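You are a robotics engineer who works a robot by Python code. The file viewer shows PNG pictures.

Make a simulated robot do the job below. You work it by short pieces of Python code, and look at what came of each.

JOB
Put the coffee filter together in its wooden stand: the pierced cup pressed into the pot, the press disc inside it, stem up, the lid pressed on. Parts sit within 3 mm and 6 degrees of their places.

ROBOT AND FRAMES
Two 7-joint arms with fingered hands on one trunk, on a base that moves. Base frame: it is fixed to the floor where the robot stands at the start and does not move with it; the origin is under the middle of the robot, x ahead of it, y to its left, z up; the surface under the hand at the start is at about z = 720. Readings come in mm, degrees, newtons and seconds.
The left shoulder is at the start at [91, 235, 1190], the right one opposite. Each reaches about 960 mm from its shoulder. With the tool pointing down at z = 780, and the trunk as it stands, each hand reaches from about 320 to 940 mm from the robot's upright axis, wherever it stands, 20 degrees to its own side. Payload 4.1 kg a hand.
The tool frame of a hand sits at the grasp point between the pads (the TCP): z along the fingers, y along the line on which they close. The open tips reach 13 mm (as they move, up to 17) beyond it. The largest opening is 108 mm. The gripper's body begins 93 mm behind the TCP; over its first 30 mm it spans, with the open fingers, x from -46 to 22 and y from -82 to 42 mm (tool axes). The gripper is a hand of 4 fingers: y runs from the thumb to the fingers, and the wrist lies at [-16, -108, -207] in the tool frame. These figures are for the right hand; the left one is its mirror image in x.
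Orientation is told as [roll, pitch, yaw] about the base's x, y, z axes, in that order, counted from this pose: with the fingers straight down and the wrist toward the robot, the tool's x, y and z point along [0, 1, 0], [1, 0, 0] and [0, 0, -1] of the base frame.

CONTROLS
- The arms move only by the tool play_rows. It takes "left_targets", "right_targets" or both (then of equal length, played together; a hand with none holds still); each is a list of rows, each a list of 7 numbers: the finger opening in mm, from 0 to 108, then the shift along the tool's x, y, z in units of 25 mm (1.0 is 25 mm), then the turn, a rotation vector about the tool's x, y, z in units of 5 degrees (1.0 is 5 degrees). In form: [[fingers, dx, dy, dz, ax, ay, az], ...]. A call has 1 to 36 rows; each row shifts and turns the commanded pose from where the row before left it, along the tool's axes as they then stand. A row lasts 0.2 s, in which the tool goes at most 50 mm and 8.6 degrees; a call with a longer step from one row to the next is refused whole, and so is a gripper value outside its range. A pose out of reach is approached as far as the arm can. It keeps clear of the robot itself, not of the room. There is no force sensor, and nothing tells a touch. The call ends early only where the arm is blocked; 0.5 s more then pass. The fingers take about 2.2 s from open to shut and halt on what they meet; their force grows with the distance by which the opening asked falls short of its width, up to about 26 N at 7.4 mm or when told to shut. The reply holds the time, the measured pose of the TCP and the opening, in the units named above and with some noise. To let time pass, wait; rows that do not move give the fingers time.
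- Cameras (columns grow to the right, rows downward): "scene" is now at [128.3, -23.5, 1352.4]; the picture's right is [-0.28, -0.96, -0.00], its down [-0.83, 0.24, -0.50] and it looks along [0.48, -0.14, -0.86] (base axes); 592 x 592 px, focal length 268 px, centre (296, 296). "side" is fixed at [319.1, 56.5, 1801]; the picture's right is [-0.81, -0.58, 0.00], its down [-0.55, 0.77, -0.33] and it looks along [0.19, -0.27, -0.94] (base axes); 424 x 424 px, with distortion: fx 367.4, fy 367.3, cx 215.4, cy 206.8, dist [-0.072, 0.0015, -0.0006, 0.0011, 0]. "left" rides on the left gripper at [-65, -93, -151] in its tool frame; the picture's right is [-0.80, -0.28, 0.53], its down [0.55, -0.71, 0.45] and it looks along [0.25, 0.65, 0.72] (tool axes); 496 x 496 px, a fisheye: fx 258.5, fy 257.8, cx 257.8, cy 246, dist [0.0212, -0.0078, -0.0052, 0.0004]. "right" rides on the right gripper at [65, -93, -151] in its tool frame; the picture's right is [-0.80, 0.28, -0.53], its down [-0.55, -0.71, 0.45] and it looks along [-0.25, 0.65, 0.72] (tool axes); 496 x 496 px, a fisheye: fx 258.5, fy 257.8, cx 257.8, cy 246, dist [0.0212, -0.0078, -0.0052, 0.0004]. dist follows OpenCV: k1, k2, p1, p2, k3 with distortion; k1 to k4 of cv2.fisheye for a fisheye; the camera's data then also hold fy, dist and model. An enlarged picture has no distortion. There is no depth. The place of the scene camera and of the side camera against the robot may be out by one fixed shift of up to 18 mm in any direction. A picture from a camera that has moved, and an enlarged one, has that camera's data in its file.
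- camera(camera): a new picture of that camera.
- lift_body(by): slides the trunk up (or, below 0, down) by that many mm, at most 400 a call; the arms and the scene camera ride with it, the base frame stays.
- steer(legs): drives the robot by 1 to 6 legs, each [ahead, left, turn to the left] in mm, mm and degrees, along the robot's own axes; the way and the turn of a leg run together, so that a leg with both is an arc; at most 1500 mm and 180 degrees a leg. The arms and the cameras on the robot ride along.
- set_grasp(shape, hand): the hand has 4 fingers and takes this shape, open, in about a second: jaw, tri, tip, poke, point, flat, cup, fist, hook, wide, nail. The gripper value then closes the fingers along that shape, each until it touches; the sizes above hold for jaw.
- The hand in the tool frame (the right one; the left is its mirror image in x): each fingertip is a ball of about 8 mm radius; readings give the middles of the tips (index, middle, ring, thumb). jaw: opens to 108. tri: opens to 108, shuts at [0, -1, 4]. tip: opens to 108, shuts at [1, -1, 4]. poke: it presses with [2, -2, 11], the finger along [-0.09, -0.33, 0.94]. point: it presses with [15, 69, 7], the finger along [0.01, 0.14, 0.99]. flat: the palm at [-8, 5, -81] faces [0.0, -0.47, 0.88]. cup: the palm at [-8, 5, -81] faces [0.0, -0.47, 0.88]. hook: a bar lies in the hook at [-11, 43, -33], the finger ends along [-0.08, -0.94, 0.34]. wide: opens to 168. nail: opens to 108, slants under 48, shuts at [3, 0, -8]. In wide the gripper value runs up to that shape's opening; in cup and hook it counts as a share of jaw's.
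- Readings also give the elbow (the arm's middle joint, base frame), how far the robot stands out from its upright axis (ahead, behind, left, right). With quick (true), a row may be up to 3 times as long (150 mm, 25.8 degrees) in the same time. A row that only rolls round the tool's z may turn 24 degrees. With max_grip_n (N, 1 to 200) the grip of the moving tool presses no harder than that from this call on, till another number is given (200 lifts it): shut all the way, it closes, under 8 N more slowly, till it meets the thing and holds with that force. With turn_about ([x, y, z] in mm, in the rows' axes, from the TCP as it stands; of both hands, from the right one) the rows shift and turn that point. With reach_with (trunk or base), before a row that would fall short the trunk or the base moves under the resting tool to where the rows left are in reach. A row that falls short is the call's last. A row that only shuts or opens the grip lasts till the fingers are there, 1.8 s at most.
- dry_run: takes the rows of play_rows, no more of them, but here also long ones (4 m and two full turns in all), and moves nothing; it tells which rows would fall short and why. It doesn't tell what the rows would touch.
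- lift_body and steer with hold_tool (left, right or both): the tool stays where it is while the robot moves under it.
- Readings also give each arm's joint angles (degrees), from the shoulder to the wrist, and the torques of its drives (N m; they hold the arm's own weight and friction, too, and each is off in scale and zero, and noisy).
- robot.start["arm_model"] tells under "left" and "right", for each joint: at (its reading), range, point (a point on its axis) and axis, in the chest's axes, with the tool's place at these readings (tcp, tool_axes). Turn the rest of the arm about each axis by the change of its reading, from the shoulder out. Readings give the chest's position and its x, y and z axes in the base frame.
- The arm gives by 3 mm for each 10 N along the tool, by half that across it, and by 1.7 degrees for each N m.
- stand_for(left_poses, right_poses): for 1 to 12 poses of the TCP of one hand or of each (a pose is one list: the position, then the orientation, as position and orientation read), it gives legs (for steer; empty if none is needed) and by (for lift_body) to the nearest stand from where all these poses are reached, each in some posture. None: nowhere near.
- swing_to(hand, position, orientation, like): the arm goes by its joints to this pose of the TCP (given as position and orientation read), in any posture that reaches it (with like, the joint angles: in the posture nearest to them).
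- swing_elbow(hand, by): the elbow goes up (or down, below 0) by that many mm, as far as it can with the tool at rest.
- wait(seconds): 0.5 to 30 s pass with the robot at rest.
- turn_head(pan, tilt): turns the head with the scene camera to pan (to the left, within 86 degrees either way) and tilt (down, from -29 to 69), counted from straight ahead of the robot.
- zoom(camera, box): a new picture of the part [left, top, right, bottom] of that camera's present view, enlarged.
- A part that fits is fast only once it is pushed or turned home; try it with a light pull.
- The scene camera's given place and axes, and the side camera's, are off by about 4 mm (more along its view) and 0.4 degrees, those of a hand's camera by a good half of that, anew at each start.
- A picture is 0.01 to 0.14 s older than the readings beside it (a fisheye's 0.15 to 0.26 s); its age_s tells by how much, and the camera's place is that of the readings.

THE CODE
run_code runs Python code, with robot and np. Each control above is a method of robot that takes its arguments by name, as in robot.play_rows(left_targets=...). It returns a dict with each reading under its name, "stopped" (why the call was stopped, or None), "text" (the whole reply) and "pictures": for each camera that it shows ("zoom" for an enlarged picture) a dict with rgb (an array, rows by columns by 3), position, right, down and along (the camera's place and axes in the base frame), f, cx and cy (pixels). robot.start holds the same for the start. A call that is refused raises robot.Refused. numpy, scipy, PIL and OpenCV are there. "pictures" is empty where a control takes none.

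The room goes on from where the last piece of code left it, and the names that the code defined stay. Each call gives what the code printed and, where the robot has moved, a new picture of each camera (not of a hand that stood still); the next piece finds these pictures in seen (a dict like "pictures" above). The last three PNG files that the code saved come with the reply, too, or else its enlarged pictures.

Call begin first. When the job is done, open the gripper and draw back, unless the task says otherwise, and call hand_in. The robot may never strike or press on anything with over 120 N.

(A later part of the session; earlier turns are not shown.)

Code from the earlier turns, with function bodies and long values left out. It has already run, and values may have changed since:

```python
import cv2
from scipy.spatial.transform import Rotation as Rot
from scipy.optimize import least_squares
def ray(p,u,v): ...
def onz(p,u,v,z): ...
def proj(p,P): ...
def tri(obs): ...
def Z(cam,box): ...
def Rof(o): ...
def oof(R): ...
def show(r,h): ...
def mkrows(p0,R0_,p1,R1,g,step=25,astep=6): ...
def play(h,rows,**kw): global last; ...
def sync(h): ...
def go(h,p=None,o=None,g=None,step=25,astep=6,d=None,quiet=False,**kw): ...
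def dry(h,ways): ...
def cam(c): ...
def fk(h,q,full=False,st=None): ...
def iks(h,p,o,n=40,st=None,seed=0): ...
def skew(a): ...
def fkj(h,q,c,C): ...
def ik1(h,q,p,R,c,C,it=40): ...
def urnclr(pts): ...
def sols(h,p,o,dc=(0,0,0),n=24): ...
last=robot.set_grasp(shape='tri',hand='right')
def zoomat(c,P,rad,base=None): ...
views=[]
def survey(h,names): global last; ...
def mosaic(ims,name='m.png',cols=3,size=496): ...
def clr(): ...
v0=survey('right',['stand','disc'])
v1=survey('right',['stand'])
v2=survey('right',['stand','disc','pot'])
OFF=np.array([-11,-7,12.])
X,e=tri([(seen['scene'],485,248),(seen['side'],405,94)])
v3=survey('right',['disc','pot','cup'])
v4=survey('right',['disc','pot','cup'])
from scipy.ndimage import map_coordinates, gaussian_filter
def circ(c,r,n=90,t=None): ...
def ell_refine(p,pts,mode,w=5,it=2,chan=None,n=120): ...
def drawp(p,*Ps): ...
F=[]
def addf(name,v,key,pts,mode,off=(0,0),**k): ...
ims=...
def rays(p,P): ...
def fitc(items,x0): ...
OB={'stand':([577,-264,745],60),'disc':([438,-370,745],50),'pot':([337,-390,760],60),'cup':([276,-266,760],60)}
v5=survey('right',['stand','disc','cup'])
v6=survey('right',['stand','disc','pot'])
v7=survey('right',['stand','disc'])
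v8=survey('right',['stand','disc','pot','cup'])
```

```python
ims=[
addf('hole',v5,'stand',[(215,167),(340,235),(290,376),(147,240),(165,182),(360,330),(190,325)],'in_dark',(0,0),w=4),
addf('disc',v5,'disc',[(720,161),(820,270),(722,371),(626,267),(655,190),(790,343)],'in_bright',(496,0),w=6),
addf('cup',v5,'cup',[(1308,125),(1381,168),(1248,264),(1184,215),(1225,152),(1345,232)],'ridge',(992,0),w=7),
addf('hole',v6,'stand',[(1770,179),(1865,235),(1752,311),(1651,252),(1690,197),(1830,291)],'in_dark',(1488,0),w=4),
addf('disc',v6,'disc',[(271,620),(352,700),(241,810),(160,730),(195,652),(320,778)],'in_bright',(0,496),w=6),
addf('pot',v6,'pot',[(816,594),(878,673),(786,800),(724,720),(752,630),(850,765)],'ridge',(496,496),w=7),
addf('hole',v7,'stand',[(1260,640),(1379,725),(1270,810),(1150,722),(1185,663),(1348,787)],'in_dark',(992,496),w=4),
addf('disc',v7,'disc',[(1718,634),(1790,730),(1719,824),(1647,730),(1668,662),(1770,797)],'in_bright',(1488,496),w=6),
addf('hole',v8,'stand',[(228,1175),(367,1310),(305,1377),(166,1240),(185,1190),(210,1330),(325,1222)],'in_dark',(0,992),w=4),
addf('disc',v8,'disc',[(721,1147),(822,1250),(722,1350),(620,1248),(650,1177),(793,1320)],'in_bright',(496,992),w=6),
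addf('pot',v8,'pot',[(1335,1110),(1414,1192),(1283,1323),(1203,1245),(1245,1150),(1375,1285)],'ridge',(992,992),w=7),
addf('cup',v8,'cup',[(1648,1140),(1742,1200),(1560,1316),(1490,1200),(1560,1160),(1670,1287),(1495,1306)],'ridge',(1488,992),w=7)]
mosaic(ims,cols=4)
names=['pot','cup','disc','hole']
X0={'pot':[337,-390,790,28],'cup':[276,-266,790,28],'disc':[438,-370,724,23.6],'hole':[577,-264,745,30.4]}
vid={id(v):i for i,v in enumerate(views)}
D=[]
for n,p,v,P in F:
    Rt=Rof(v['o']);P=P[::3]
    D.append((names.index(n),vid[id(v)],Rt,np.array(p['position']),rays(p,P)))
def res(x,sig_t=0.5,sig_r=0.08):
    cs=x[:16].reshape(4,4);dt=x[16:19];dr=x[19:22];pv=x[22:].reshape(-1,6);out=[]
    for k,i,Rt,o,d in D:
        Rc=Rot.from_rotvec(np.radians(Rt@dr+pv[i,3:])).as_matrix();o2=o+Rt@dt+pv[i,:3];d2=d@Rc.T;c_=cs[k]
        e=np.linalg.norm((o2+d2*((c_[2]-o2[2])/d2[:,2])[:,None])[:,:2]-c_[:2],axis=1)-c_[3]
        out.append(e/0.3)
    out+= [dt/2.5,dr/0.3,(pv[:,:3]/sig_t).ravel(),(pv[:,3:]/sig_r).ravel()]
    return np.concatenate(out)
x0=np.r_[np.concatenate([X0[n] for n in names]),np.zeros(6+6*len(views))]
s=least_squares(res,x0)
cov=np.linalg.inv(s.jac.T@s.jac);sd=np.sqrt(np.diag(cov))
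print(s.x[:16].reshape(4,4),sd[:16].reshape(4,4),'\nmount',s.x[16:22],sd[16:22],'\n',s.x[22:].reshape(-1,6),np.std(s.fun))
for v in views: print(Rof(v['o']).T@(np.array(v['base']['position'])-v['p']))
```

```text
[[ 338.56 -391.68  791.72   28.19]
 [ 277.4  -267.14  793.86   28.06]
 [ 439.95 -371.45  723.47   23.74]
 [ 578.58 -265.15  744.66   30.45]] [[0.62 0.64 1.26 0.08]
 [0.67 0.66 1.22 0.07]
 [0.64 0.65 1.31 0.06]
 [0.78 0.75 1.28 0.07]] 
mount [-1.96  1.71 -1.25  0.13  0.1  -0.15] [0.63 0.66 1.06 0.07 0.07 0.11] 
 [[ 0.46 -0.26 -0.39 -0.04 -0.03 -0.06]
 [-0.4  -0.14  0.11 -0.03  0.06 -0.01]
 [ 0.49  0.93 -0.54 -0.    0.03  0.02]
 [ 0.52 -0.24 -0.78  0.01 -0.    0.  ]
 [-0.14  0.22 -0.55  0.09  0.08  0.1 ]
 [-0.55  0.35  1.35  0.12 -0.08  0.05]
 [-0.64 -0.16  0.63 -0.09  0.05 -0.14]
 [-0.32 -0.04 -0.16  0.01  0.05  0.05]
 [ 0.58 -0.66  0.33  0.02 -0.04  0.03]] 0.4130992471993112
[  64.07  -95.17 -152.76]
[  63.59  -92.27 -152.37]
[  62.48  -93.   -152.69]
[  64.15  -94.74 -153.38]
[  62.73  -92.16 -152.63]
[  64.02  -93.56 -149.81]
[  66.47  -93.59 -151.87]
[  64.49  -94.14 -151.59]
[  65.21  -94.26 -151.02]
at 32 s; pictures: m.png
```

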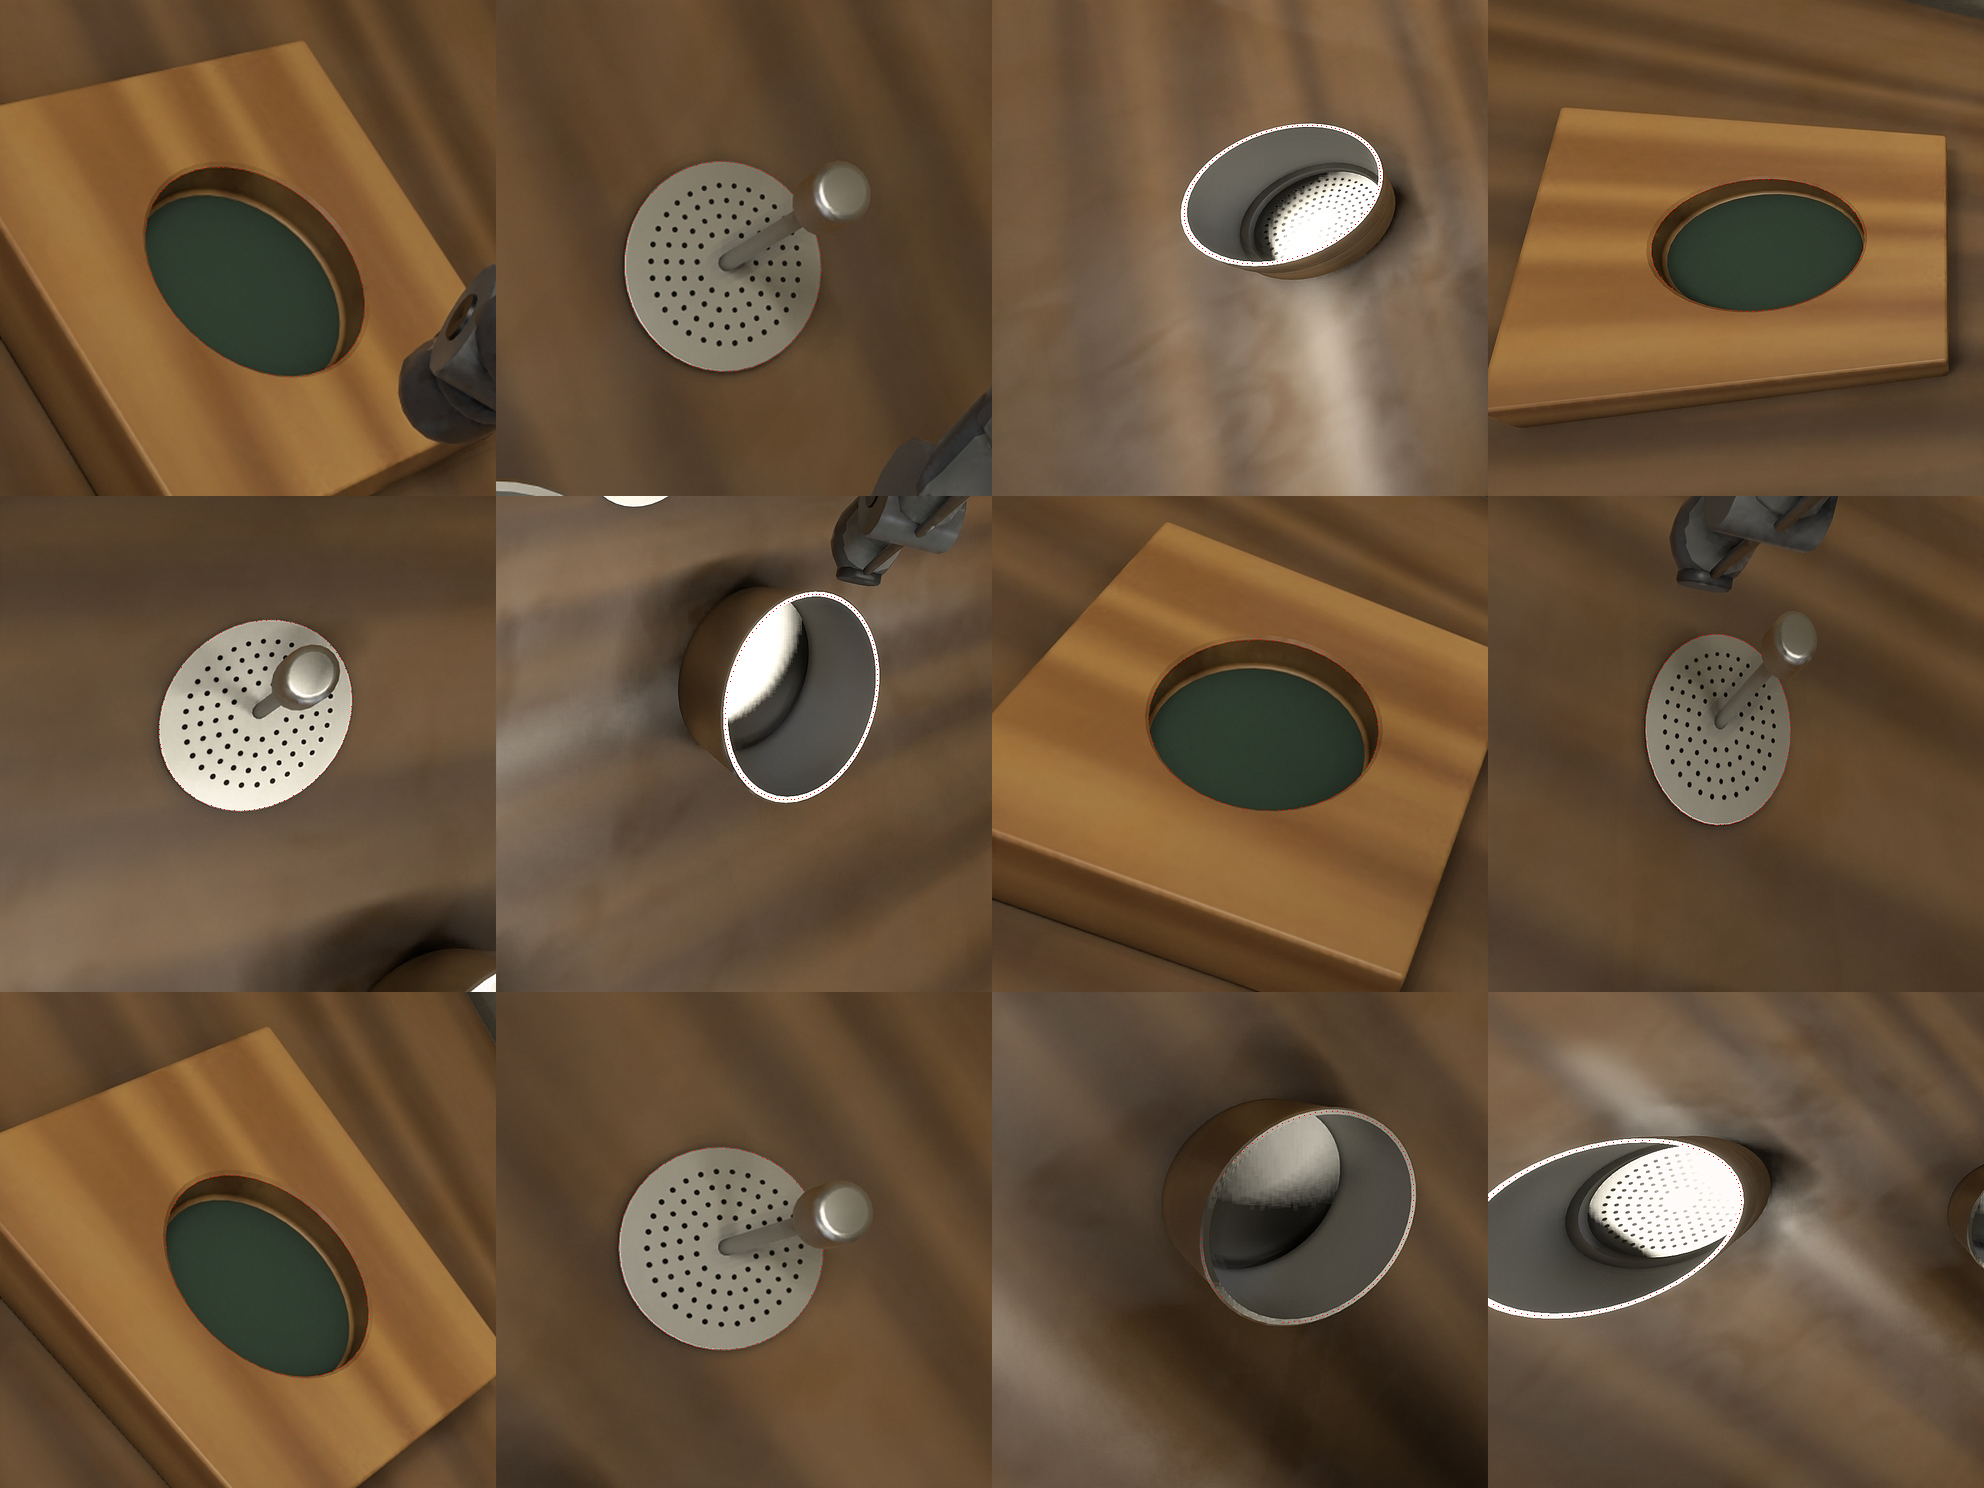

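```python
SOL=s.x.copy()
for i in range(5):
    r=robot.wait(seconds=0.5);b=cam('right');print(r['right_position'],r['right_orientation'],b['position'],Rof(r['right_orientation']).T@(b['position']-r['right_position']),np.round(b['along'],4).tolist())
last=r
# alternative: camera place from TCP reading
Dsave=D
D=[(k,i,Rt,views[i]['p']+Rt@np.array([65,-93,-151.]),d) for k,i,Rt,o,d in Dsave]
s2=least_squares(res,x0);print('from tcp',s2.cost,'given',s.cost);print(s2.x[:22]);D=Dsave
MT={'right':SOL[16:19],'left':np.zeros(3)};MR={'right':SOL[19:22],'left':np.zeros(3)}
def corr(p,h,o,extra=None):
    Rt=Rof(o);q=dict(p);e=np.zeros(6) if extra is None else extra
    Rc=Rot.from_rotvec(np.radians(Rt@MR[h]+e[3:])).as_matrix()
    q['position']=np.array(p['position'])+Rt@MT[h]+e[:3]
    for k in('right','down','along'): q[k]=Rc@np.array(p[k])
    return q
def cv_(v,key):
    i=vid.get(id(v));return corr(v[key],v['h'],v['o'],None if i is None else SOL[22:].reshape(-1,6)[i])
def big(p,k=2):
    q=dict(p);q['rgb']=cv2.resize(np.ascontiguousarray(p['rgb']),None,fx=k,fy=k,interpolation=cv2.INTER_CUBIC)
    q['f']=p['f']*k;q['cx']=(p['cx']+.5)*k-.5;q['cy']=(p['cy']+.5)*k-.5
    if 'fy' in p:q['fy']=p['fy']*k
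    return q
def over(p,circs,k=2,n=120,gain=1.0):
    q=big(p,k)
    if gain!=1: q['rgb']=np.clip(255*(q['rgb']/255.)**(1/gain),0,255).astype(np.uint8)
    return drawp(q,*[proj(q,circ(c[:3],c[3],n)) for c in circs])
POT,CUP,DISC,HOLE=SOL[:16].reshape(4,4)
mosaic([over(cv_(v3,'pot'),[[*POT[:2],721,29]],gain=1.4),over(cv_(v4,'cup'),[[*CUP[:2],721,27],[*CUP[:2],735,29],[*CUP[:2],723,24]],gain=1.4),
 over(cv_(v7,'stand'),[[*HOLE[:2],735,30.4],[*HOLE[:2],745.5,31.5]],gain=1.4),over(cv_(v3,'disc'),[[*DISC[:2],785,6.5],[*DISC[:2],772,6.5]],gain=1.4)],cols=2,size=992)
print(tri([(cv_(v3,'disc'),314,170),(cv_(v5,'disc'),842-496,192),(cv_(v6,'disc'),311,672-496),(cv_(v8,'disc'),843-496,1211-992),(cv_(v7,'disc'),1797-1488,636-496)]))
```

```text
[403.0, -399.1, 900.9] [-14.9, 10.1, 0.2] [ 332.5 -297.5 1044.5] [  65.23  -94.24 -150.92] [0.5317, -0.4236, -0.7335]
[403.0, -399.1, 900.9] [-14.9, 10.1, 0.2] [ 332.5 -297.5 1044.5] [  65.23  -94.24 -150.92] [0.5317, -0.4236, -0.7335]
[403.0, -399.1, 900.9] [-14.9, 10.1, 0.2] [ 332.5 -297.5 1044.6] [  65.21  -94.26 -151.02] [0.5317, -0.4236, -0.7334]
[403.0, -399.2, 900.9] [-14.9, 10.1, 0.2] [ 332.5 -297.6 1044.5] [  65.23  -94.24 -150.92] [0.5317, -0.4236, -0.7334]
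[403.0, -399.1, 900.9] [-14.9, 10.1, 0.2] [ 332.5 -297.5 1044.6] [  65.21  -94.26 -151.02] [0.5317, -0.4236, -0.7334]
from tcp 72.78662462067877 given 79.7829424570727
[ 337.38 -391.23  791.75   28.27  276.   -266.19  793.61   28.2   438.95 -370.92  723.53   23.79  577.42 -264.47  745.3    30.44   -2.15   -0.09
   -2.94    0.14    0.07   -0.14]
(array([ 440.4 , -371.71,  785.51]), [0.3, 0.1, 0.2, 0.1, 0.4])
at 35 s; pictures: scene, side, m.png
```

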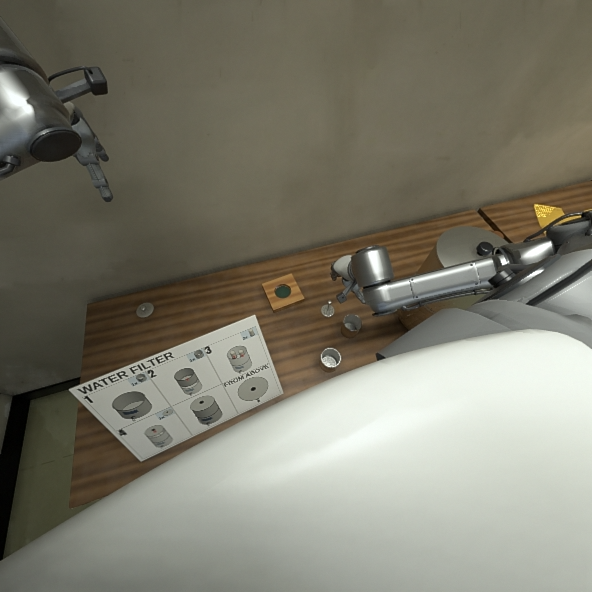

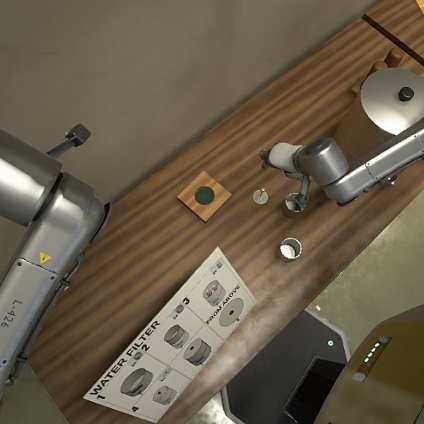

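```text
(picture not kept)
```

```python
def gom(h,p,o=None,n=2,tol=0.6,**k):
    """go so that the measured position is p"""
    r=go(h,p,o,quiet=True,**k)
    for i in range(n):
        e=np.array(p)-r[h+'_position']
        if np.linalg.norm(e)<tol or r['stopped'] or np.linalg.norm(e)>6: break
        r=go(h,d=e,quiet=True)
    show(r,h);return r
go('right',[338,-391.5,880],[0,0,-10],g=88);print(clr())
gom('right',[338,-391.5,820],step=15);print(clr(),last['right_fingertips'])
OB['pot']=([338,-391.5,770],70)
va=survey('right',['pot'])
mosaic([over(cv_(va,'pot'),[POT,[*POT[:2],721.5,29]],gain=1.3)],cols=1,size=992)
```

```text
right pos [339.2, -390.2, 881.8] ori [-0.2, 0.1, -9.8] open 90.6 elbow [17.3, -589.2, 1257.4] stopped None t 36.2
130
right pos [337.4, -391.2, 820.1] ori [-0.2, 0.1, -9.8] open 87.2 elbow [10.1, -564.7, 1212.6] stopped None t 38.3
114 [[9.2, 52.2, 3.1], [-10.2, 51.5, 4.5], [-26.9, -7.6, -59.9], [-5.7, -52.5, 1.7]]
at 39 s; pictures: scene, right, side, m.png
```

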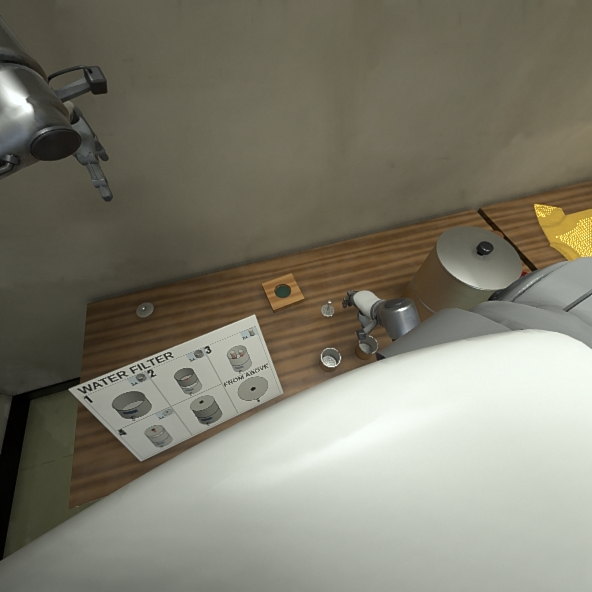

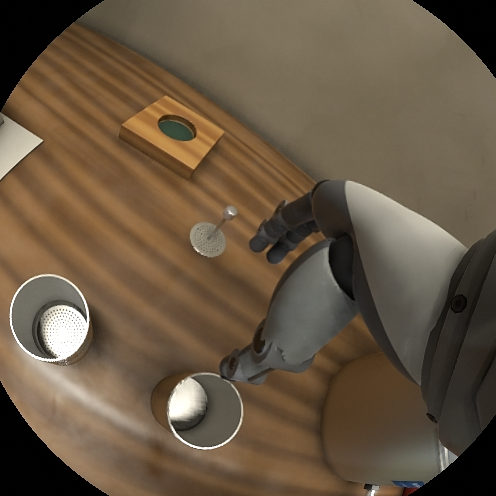

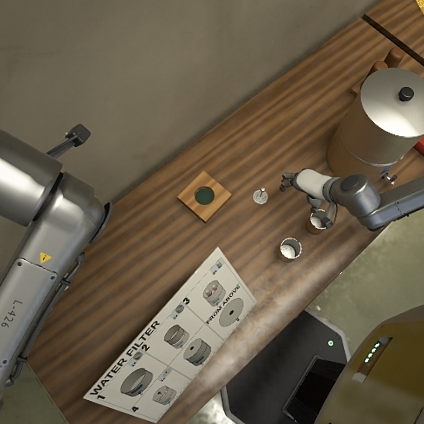

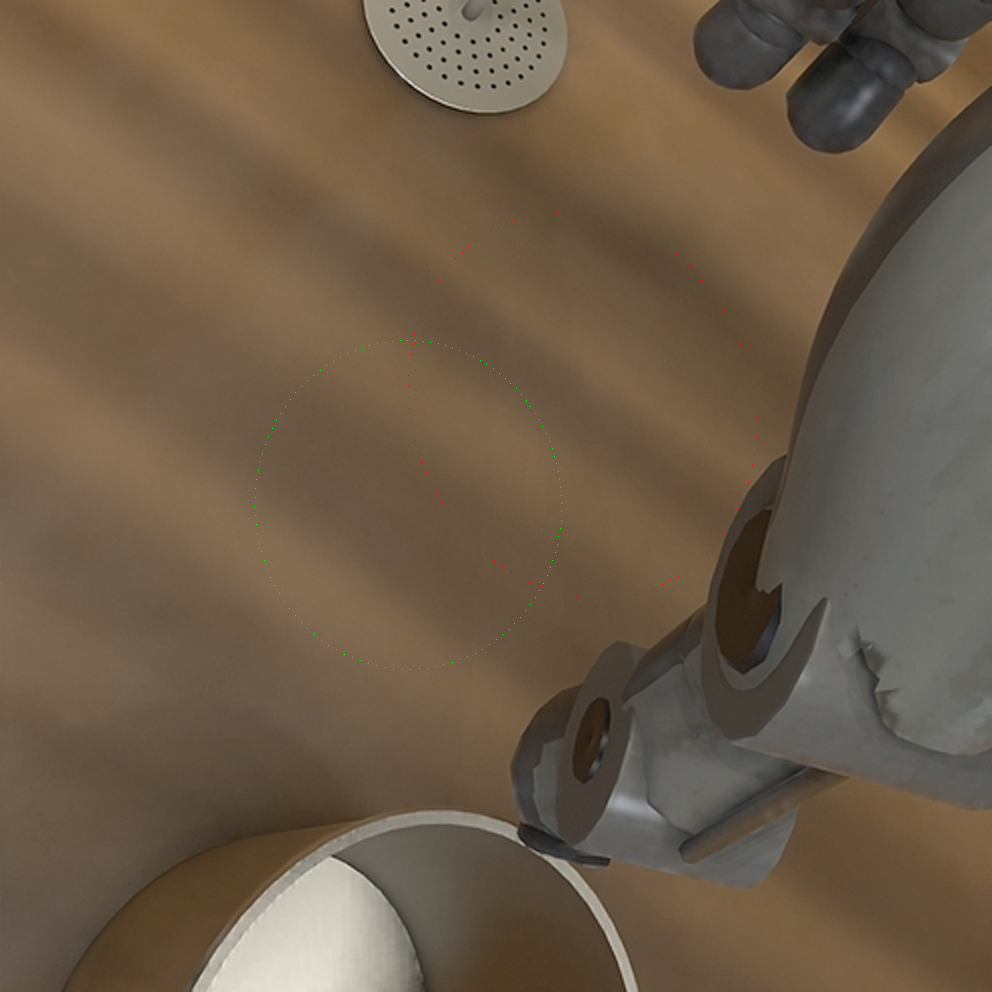

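```python
b=cv_(va,'base');print('pot now ~',onz(b,205,410,792),'cup',onz(b,50,318,793.8),'disc',onz(b,208,239,723.5),'hole',onz(b,177,127,745))
go('right',d=[0,0,60],step=15)
pn=onz(b,205,410,792)
OB['pot']=([pn[0],pn[1],765],60)
vb=survey('right',['pot','cup','disc','stand'])
mosaic([over(cv_(vb,'pot'),[[*pn,28.2]],k=1),over(cv_(vb,'cup'),[CUP],k=1),over(cv_(vb,'disc'),[DISC],k=1),over(cv_(vb,'stand'),[HOLE],k=1)],cols=2)
dry('right',[([pn[0],pn[1],880],[0,0,-10]),([pn[0],pn[1],770],[0,0,-10])])
```

```text
pot now ~ [ 254.51 -388.12  792.  ] cup [ 276.96 -269.51  793.8 ] disc [ 439.27 -371.18  723.5 ] hole [ 577.15 -264.7   745.  ]
right pos [338.4, -391.9, 877.2] ori [-0.2, 0.1, -9.8] open 87.2 elbow [15.7, -590.2, 1256.3] stopped None t 40.1
every row is in reach
right fingertips at the last pose, as now bent (base frame): [[308.0, -388.0, 766.0], [305.0, -407.0, 766.0], [243.0, -413.0, 830.0], [203.0, -385.0, 768.0]]
at 41 s; pictures: scene, right, side, m.png
```

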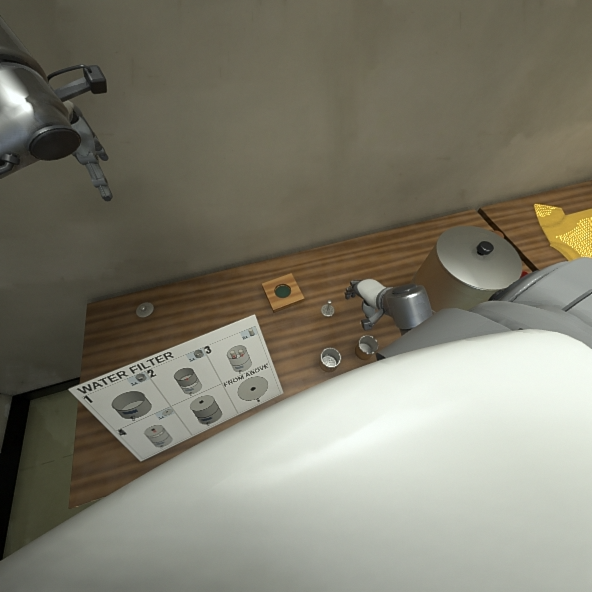

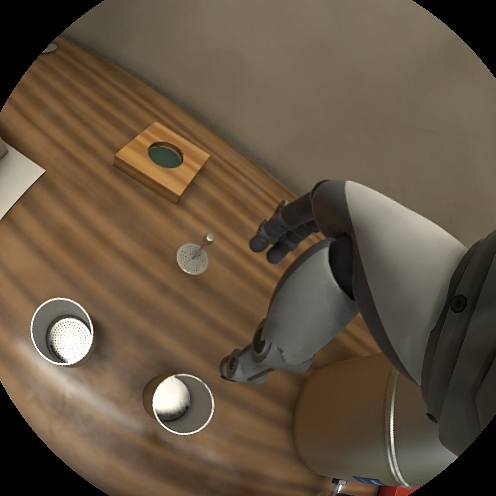

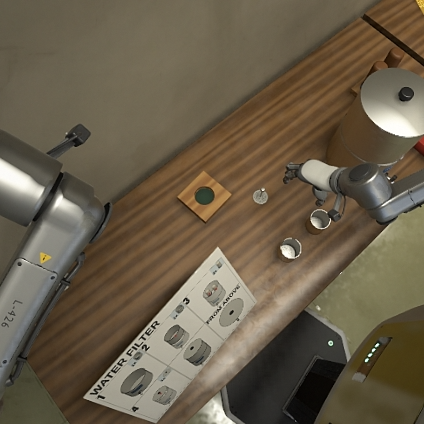

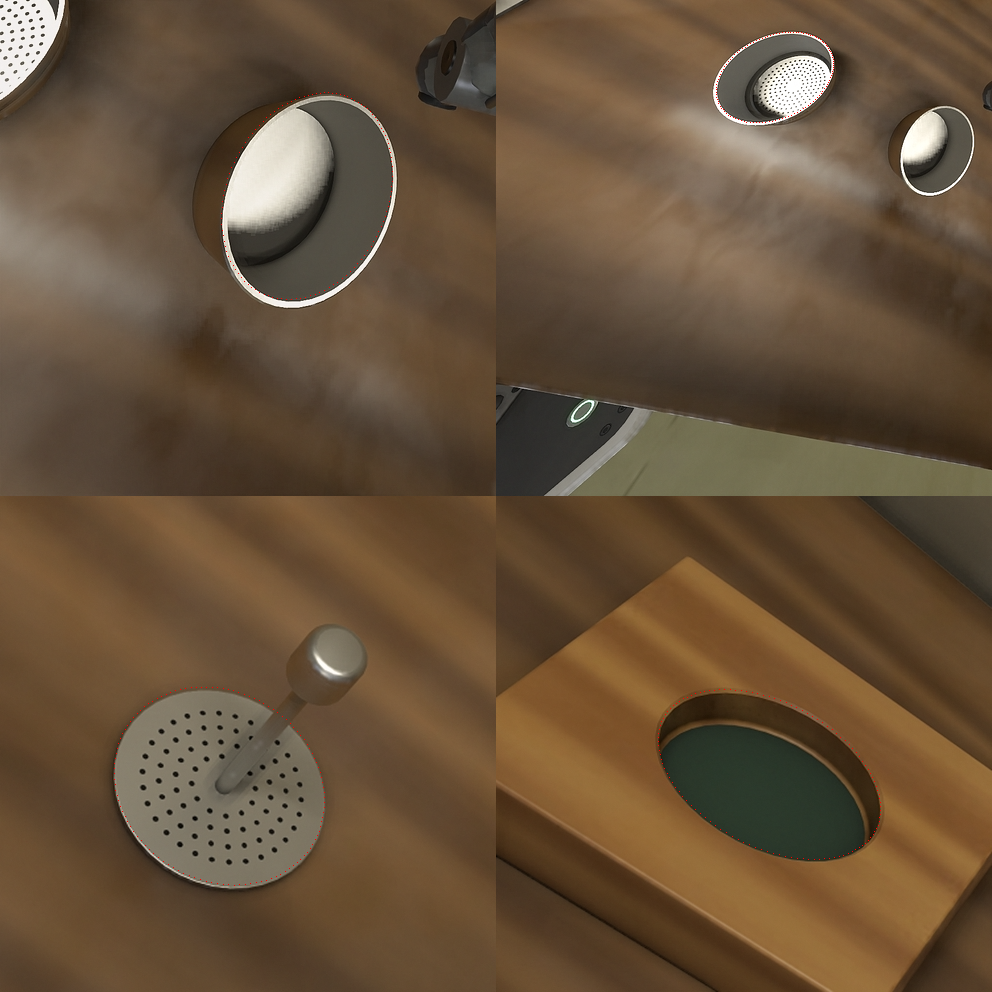

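```python
def locate(p,c,mode='ridge',w=8,free='xy',arc=None):
    """p corrected picture, c=[x,y,z,r]; returns fitted circle, rms, points"""
    c=np.array(c,float)
    im=p['rgb'].astype(float);g=gaussian_filter(im.mean(2),0.8)
    t=np.linspace(0,2*np.pi,120,endpoint=False) if arc is None else np.radians(np.concatenate([np.arange(a,b_,2.) for a,b_ in arc]))
    idx=['xyzr'.index(k) for k in free]
    for ww in (w,min(w,4),2.5):
        E=proj(p,circ(c[:3],c[3],t=t));T=proj(p,circ(c[:3],c[3],t=t+0.01))-E;N=np.stack([T[:,1],-T[:,0]],1);N/=np.linalg.norm(N,axis=1)[:,None]
        N*=np.sign(((E-proj(p,c[:3]))*N).sum(1))[:,None]
        s_=np.arange(-ww,ww+.01,0.25)
        def samp(ds):
            Q=E[:,None,:]+(s_+ds)[None,:,None]*N[:,None,:];return map_coordinates(g,[Q[...,1],Q[...,0]],order=1,mode='nearest')
        if mode=='ridge':
            hw=max(2.,0.8*p['f']/((c[:3]-p['position'])@p['along']))
            sc=(samp(-hw/2)+samp(0)+samp(hw/2))/3-np.maximum(samp(-hw-1.5),samp(hw+1.5))*0.5-(samp(-hw-1.5)+samp(hw+1.5))*0.25
        elif mode=='valley': sc=samp(-2)+samp(2)-2*samp(0)
        elif mode=='in_bright': sc=samp(-1)-samp(1)
        elif mode=='edge': sc=np.abs(samp(-1)-samp(1))
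        else: sc=samp(1)-samp(-1)
        j=sc.argmax(1);Q=E+s_[j][:,None]*N;H=g.shape[0]
        good=(j>0)&(j<len(s_)-1)&(sc.max(1)>0.25*np.median(sc.max(1)))&(Q.min(1)>3)&(Q.max(1)<H-4)
        Q=Q[good];d=rays(p,Q);o=p['position']
        def f(x):
            cc=c.copy();cc[idx]=x
            return np.linalg.norm((o+d*((cc[2]-o[2])/d[:,2])[:,None])[:,:2]-cc[:2],axis=1)-cc[3]
        so=least_squares(f,c[idx],loss='cauchy',f_scale=0.3);c[idx]=so.x
    inl=np.abs(so.fun)<0.5
    return c,(round(float(np.std(so.fun[inl])),2),int(inl.sum())),Q[inl]
c1,e,Q=locate(cv_(vb,'pot'),[*pn,28.2]);print(c1,e)
print(locate(cv_(vb,'disc'),DISC,'in_bright')[:2],locate(cv_(vb,'cup'),CUP)[:2])
go('right',[c1[0],c1[1],880],[0,0,-10])
gom('right',[c1[0],c1[1],820],step=15);print(clr(),last['right_joint angles'])
OB['pot']=([c1[0],c1[1],770],60)
vc=survey('right',['pot'])
c2,e,Q=locate(cv_(vc,'pot'),c1);print(c2,e)
mosaic([over(cv_(vc,'pot'),[c2,[*c2[:2],721.5,29]],gain=1.3)],cols=1,size=700)
```

```text
[ 253.24 -389.52  792.     28.2 ] (0.07, 111)
(array([ 439.15, -371.71,  723.47,   23.74]), (0.05, 117)) (array([ 276.9 , -266.95,  793.86,   28.06]), (0.15, 102))
right pos [255.7, -387.2, 881.5] ori [-0.2, 0.0, -9.8] open 87.2 elbow [-41.0, -587.9, 1282.2] stopped None t 41.8
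right pos [252.5, -389.2, 820.9] ori [-0.2, 0.1, -9.8] open 87.2 elbow [-50.8, -562.2, 1233.6] stopped None t 44.0
159 [-27.5, 63.4, -48.5, 114.1, -36.1, -42.8, 101.8]
[ 252.78 -388.43  792.     28.2 ] (0.17, 82)
at 45 s; pictures: scene, right, side, m.png
```

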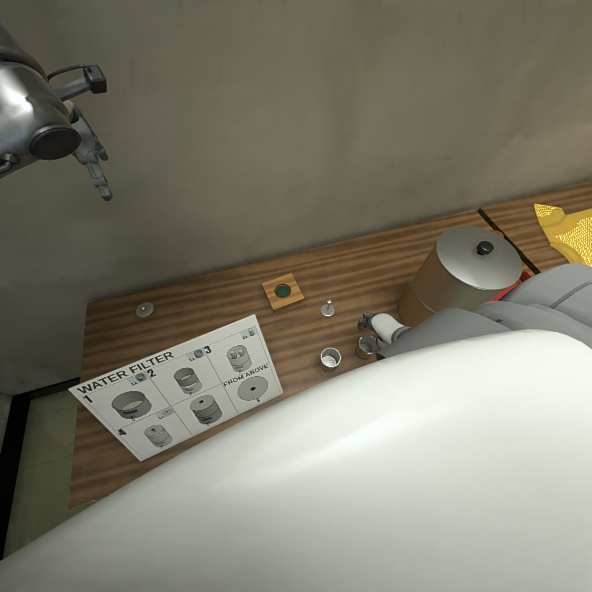

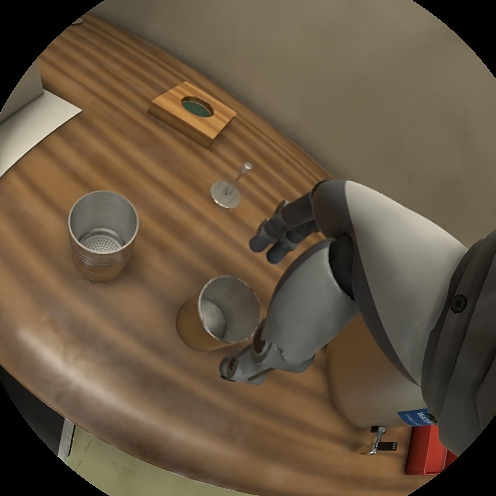

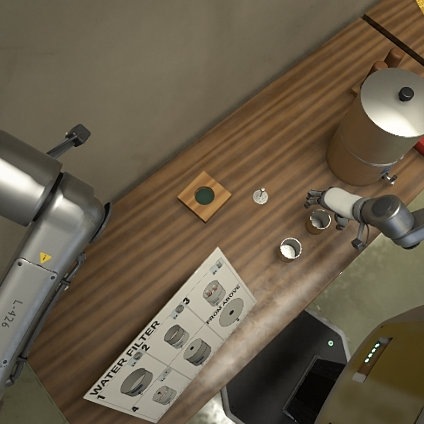

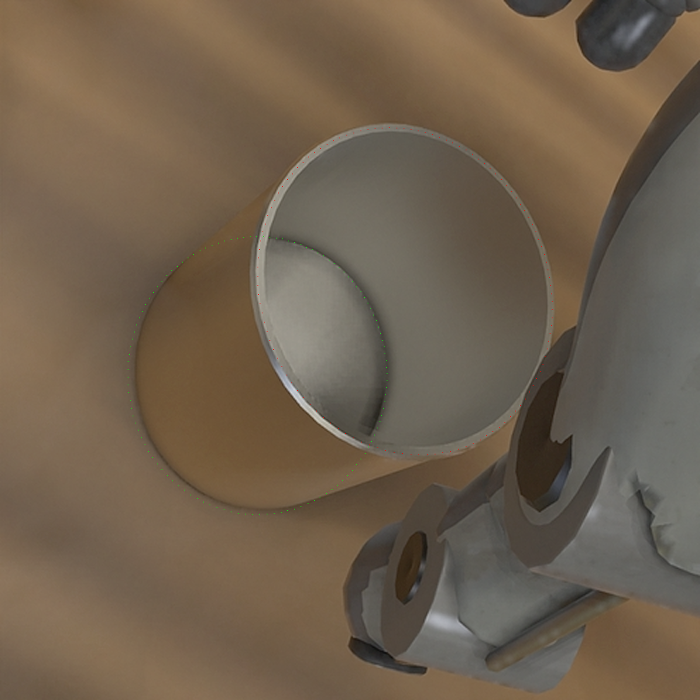

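```python
gom('right',[253,-389,774],step=12)
vd=survey('right',['pot'])
c3,e,Q=locate(cv_(vd,'pot'),c2);print(c3,e)
if np.linalg.norm(c3[:2]-[253,-389])<3 and e[1]>40:
    r=go('right',g=64,max_grip_n=14);print(r['right_fingertips'])
    r=go('right',g=0,max_grip_n=14);print(r['right_fingertips'])
    ve=survey('right',['pot']);print(last['right_opening'],last['right_fingertips'])
    c4,e,Q=locate(cv_(ve,'pot'),c3);print(c4,e)
    mosaic([over(cv_(vd,'pot'),[c3,[*c3[:2],721.5,29]],gain=1.3),over(cv_(ve,'pot'),[c4,[*c4[:2],721.5,29]],gain=1.3)],cols=2,size=800)
```

```text
right pos [252.3, -388.4, 775.2] ori [-0.2, 0.1, -9.8] open 87.2 elbow [-56.2, -544.0, 1203.0] stopped None t 46.7
[ 251.78 -387.57  792.     28.2 ] (0.23, 53)
right pos [252.4, -388.4, 775.2] ori [-0.2, 0.1, -9.8] open 63.2 elbow [-56.2, -544.0, 1203.0] stopped None t 48.4
[[8.4, 40.0, 3.9], [-10.1, 39.8, 4.6], [-26.9, -7.6, -59.9], [-4.0, -39.3, 2.6]]
right pos [252.6, -388.7, 775.2] ori [-0.2, 0.1, -9.8] open 51.6 elbow [-56.2, -544.0, 1203.0] stopped None t 49.7
[[10.4, 34.6, 5.1], [-9.7, 33.9, 3.6], [-26.5, -7.0, -64.8], [-3.5, -33.7, 2.7]]
51.4 [[10.4, 34.6, 5.1], [-9.7, 33.9, 3.6], [-27.3, -6.7, -70.8], [-3.5, -33.7, 2.7]]
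[ 251.84 -387.45  792.     28.2 ] (0.19, 55)
at 50 s; pictures: scene, right, side, m.png
```

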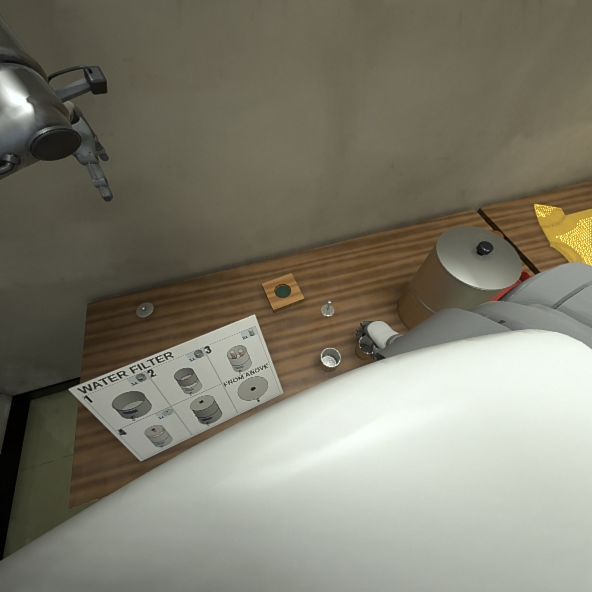

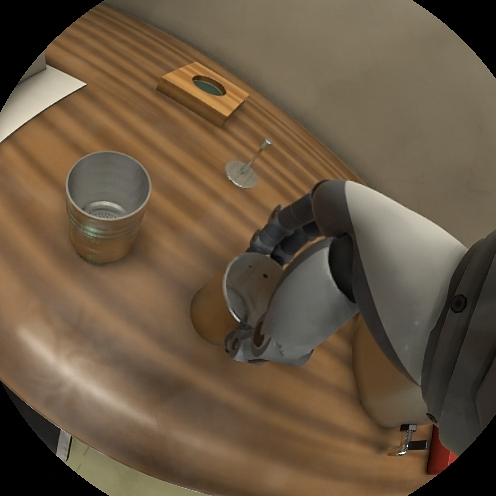

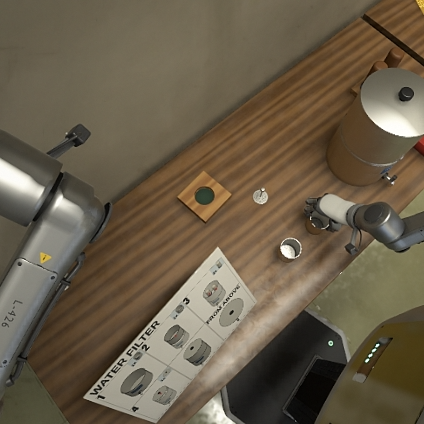

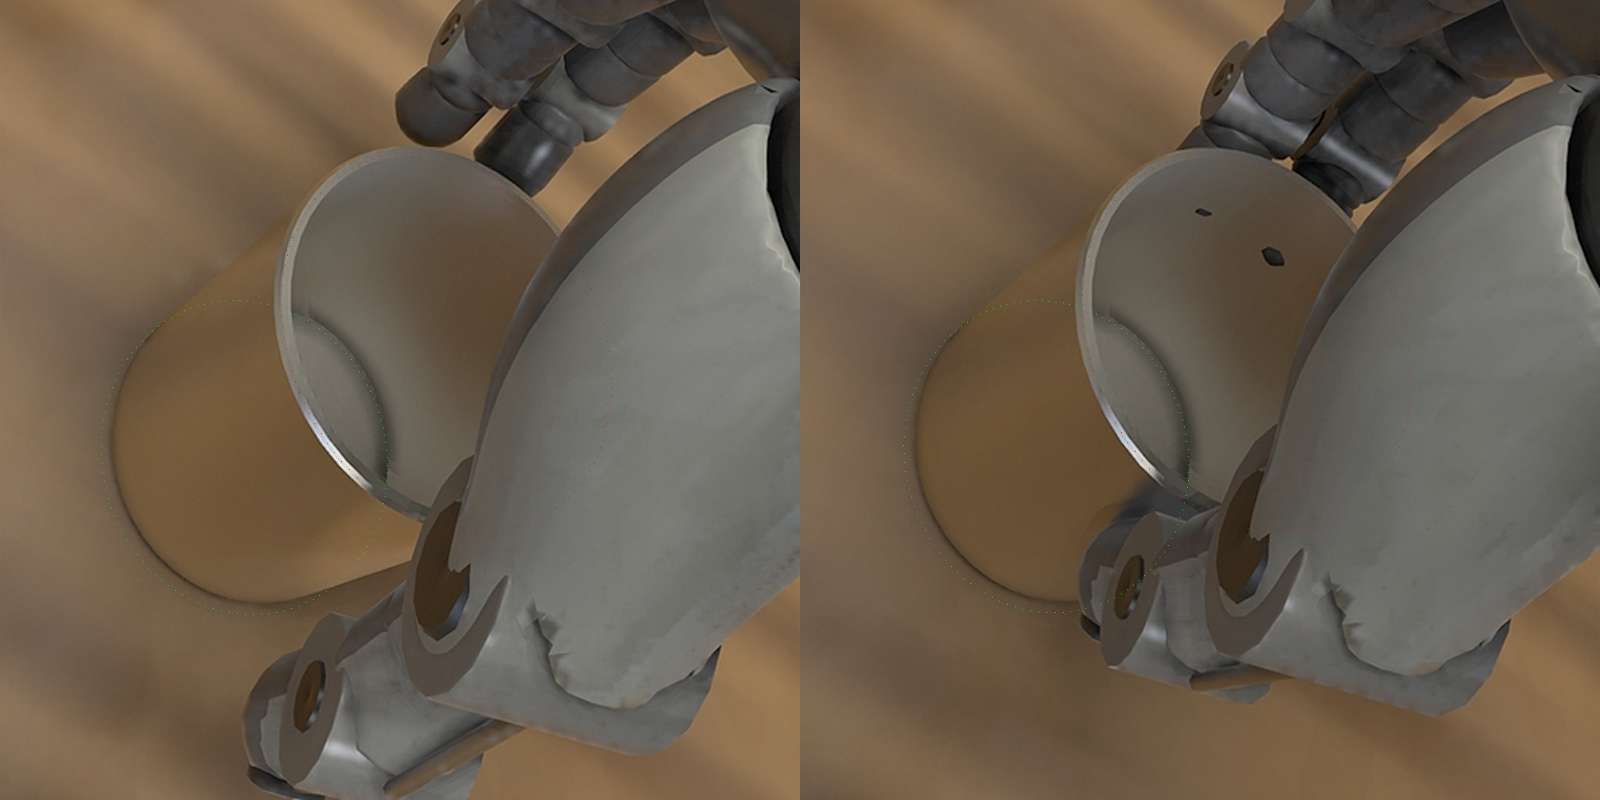

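```python
pg=np.array(last['right_position']);Rg=Rof(last['right_orientation'])
go('right',d=[0,0,20],step=7)
go('right',d=[0,0,90],step=20)
go('right',[450,-300,885],[0,0,-10],step=25);print(clr())
go('right',[578,-265,860],[0,0,-10],step=25);print(clr())
gom('right',[578,-265,830],step=15);print(clr(),last['right_joint angles'],last['right_fingertips'])
OB['held']=([578,-265,800],80)
vf=survey('right',['held'])
zs=zoomat('side',np.array([578,-265,790])-OFF,90);zc_=zoomat('scene',np.array([578,-265,790])-OFF,90)
hb=cv_(vf,'held')
mosaic([over(hb,[HOLE],gain=1.3),zs,zc_,np.abs(vf['base']['rgb'].astype(int)-ve['base']['rgb']).astype(np.uint8)],cols=2,size=800)
```

```text
right pos [252.9, -389.8, 795.0] ori [-0.2, 0.1, -9.8] open 51.4 elbow [-49.3, -553.6, 1217.1] stopped None t 51.5
right pos [254.4, -389.5, 884.9] ori [-0.2, 0.1, -9.8] open 51.4 elbow [-42.7, -587.1, 1282.8] stopped None t 53.1
right pos [451.1, -298.4, 886.3] ori [-0.2, 0.1, -9.8] open 51.4 elbow [116.9, -540.4, 1165.8] stopped None t 55.6
108
right pos [578.3, -263.7, 859.7] ori [-0.2, 0.1, -9.8] open 51.4 elbow [213.4, -475.7, 1137.6] stopped None t 58.0
95
right pos [575.8, -265.6, 829.0] ori [-0.2, 0.1, -9.8] open 51.5 elbow [208.5, -466.8, 1126.3] stopped None t 60.3
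96 [19.0, 41.9, -57.7, 95.3, 1.3, -58.5, 78.2] [[10.4, 34.6, 5.1], [-10.1, 33.7, 4.3], [-26.8, -4.3, -70.5], [-3.5, -33.7, 2.7]]
at 61 s; pictures: scene, right, side, m.png
```

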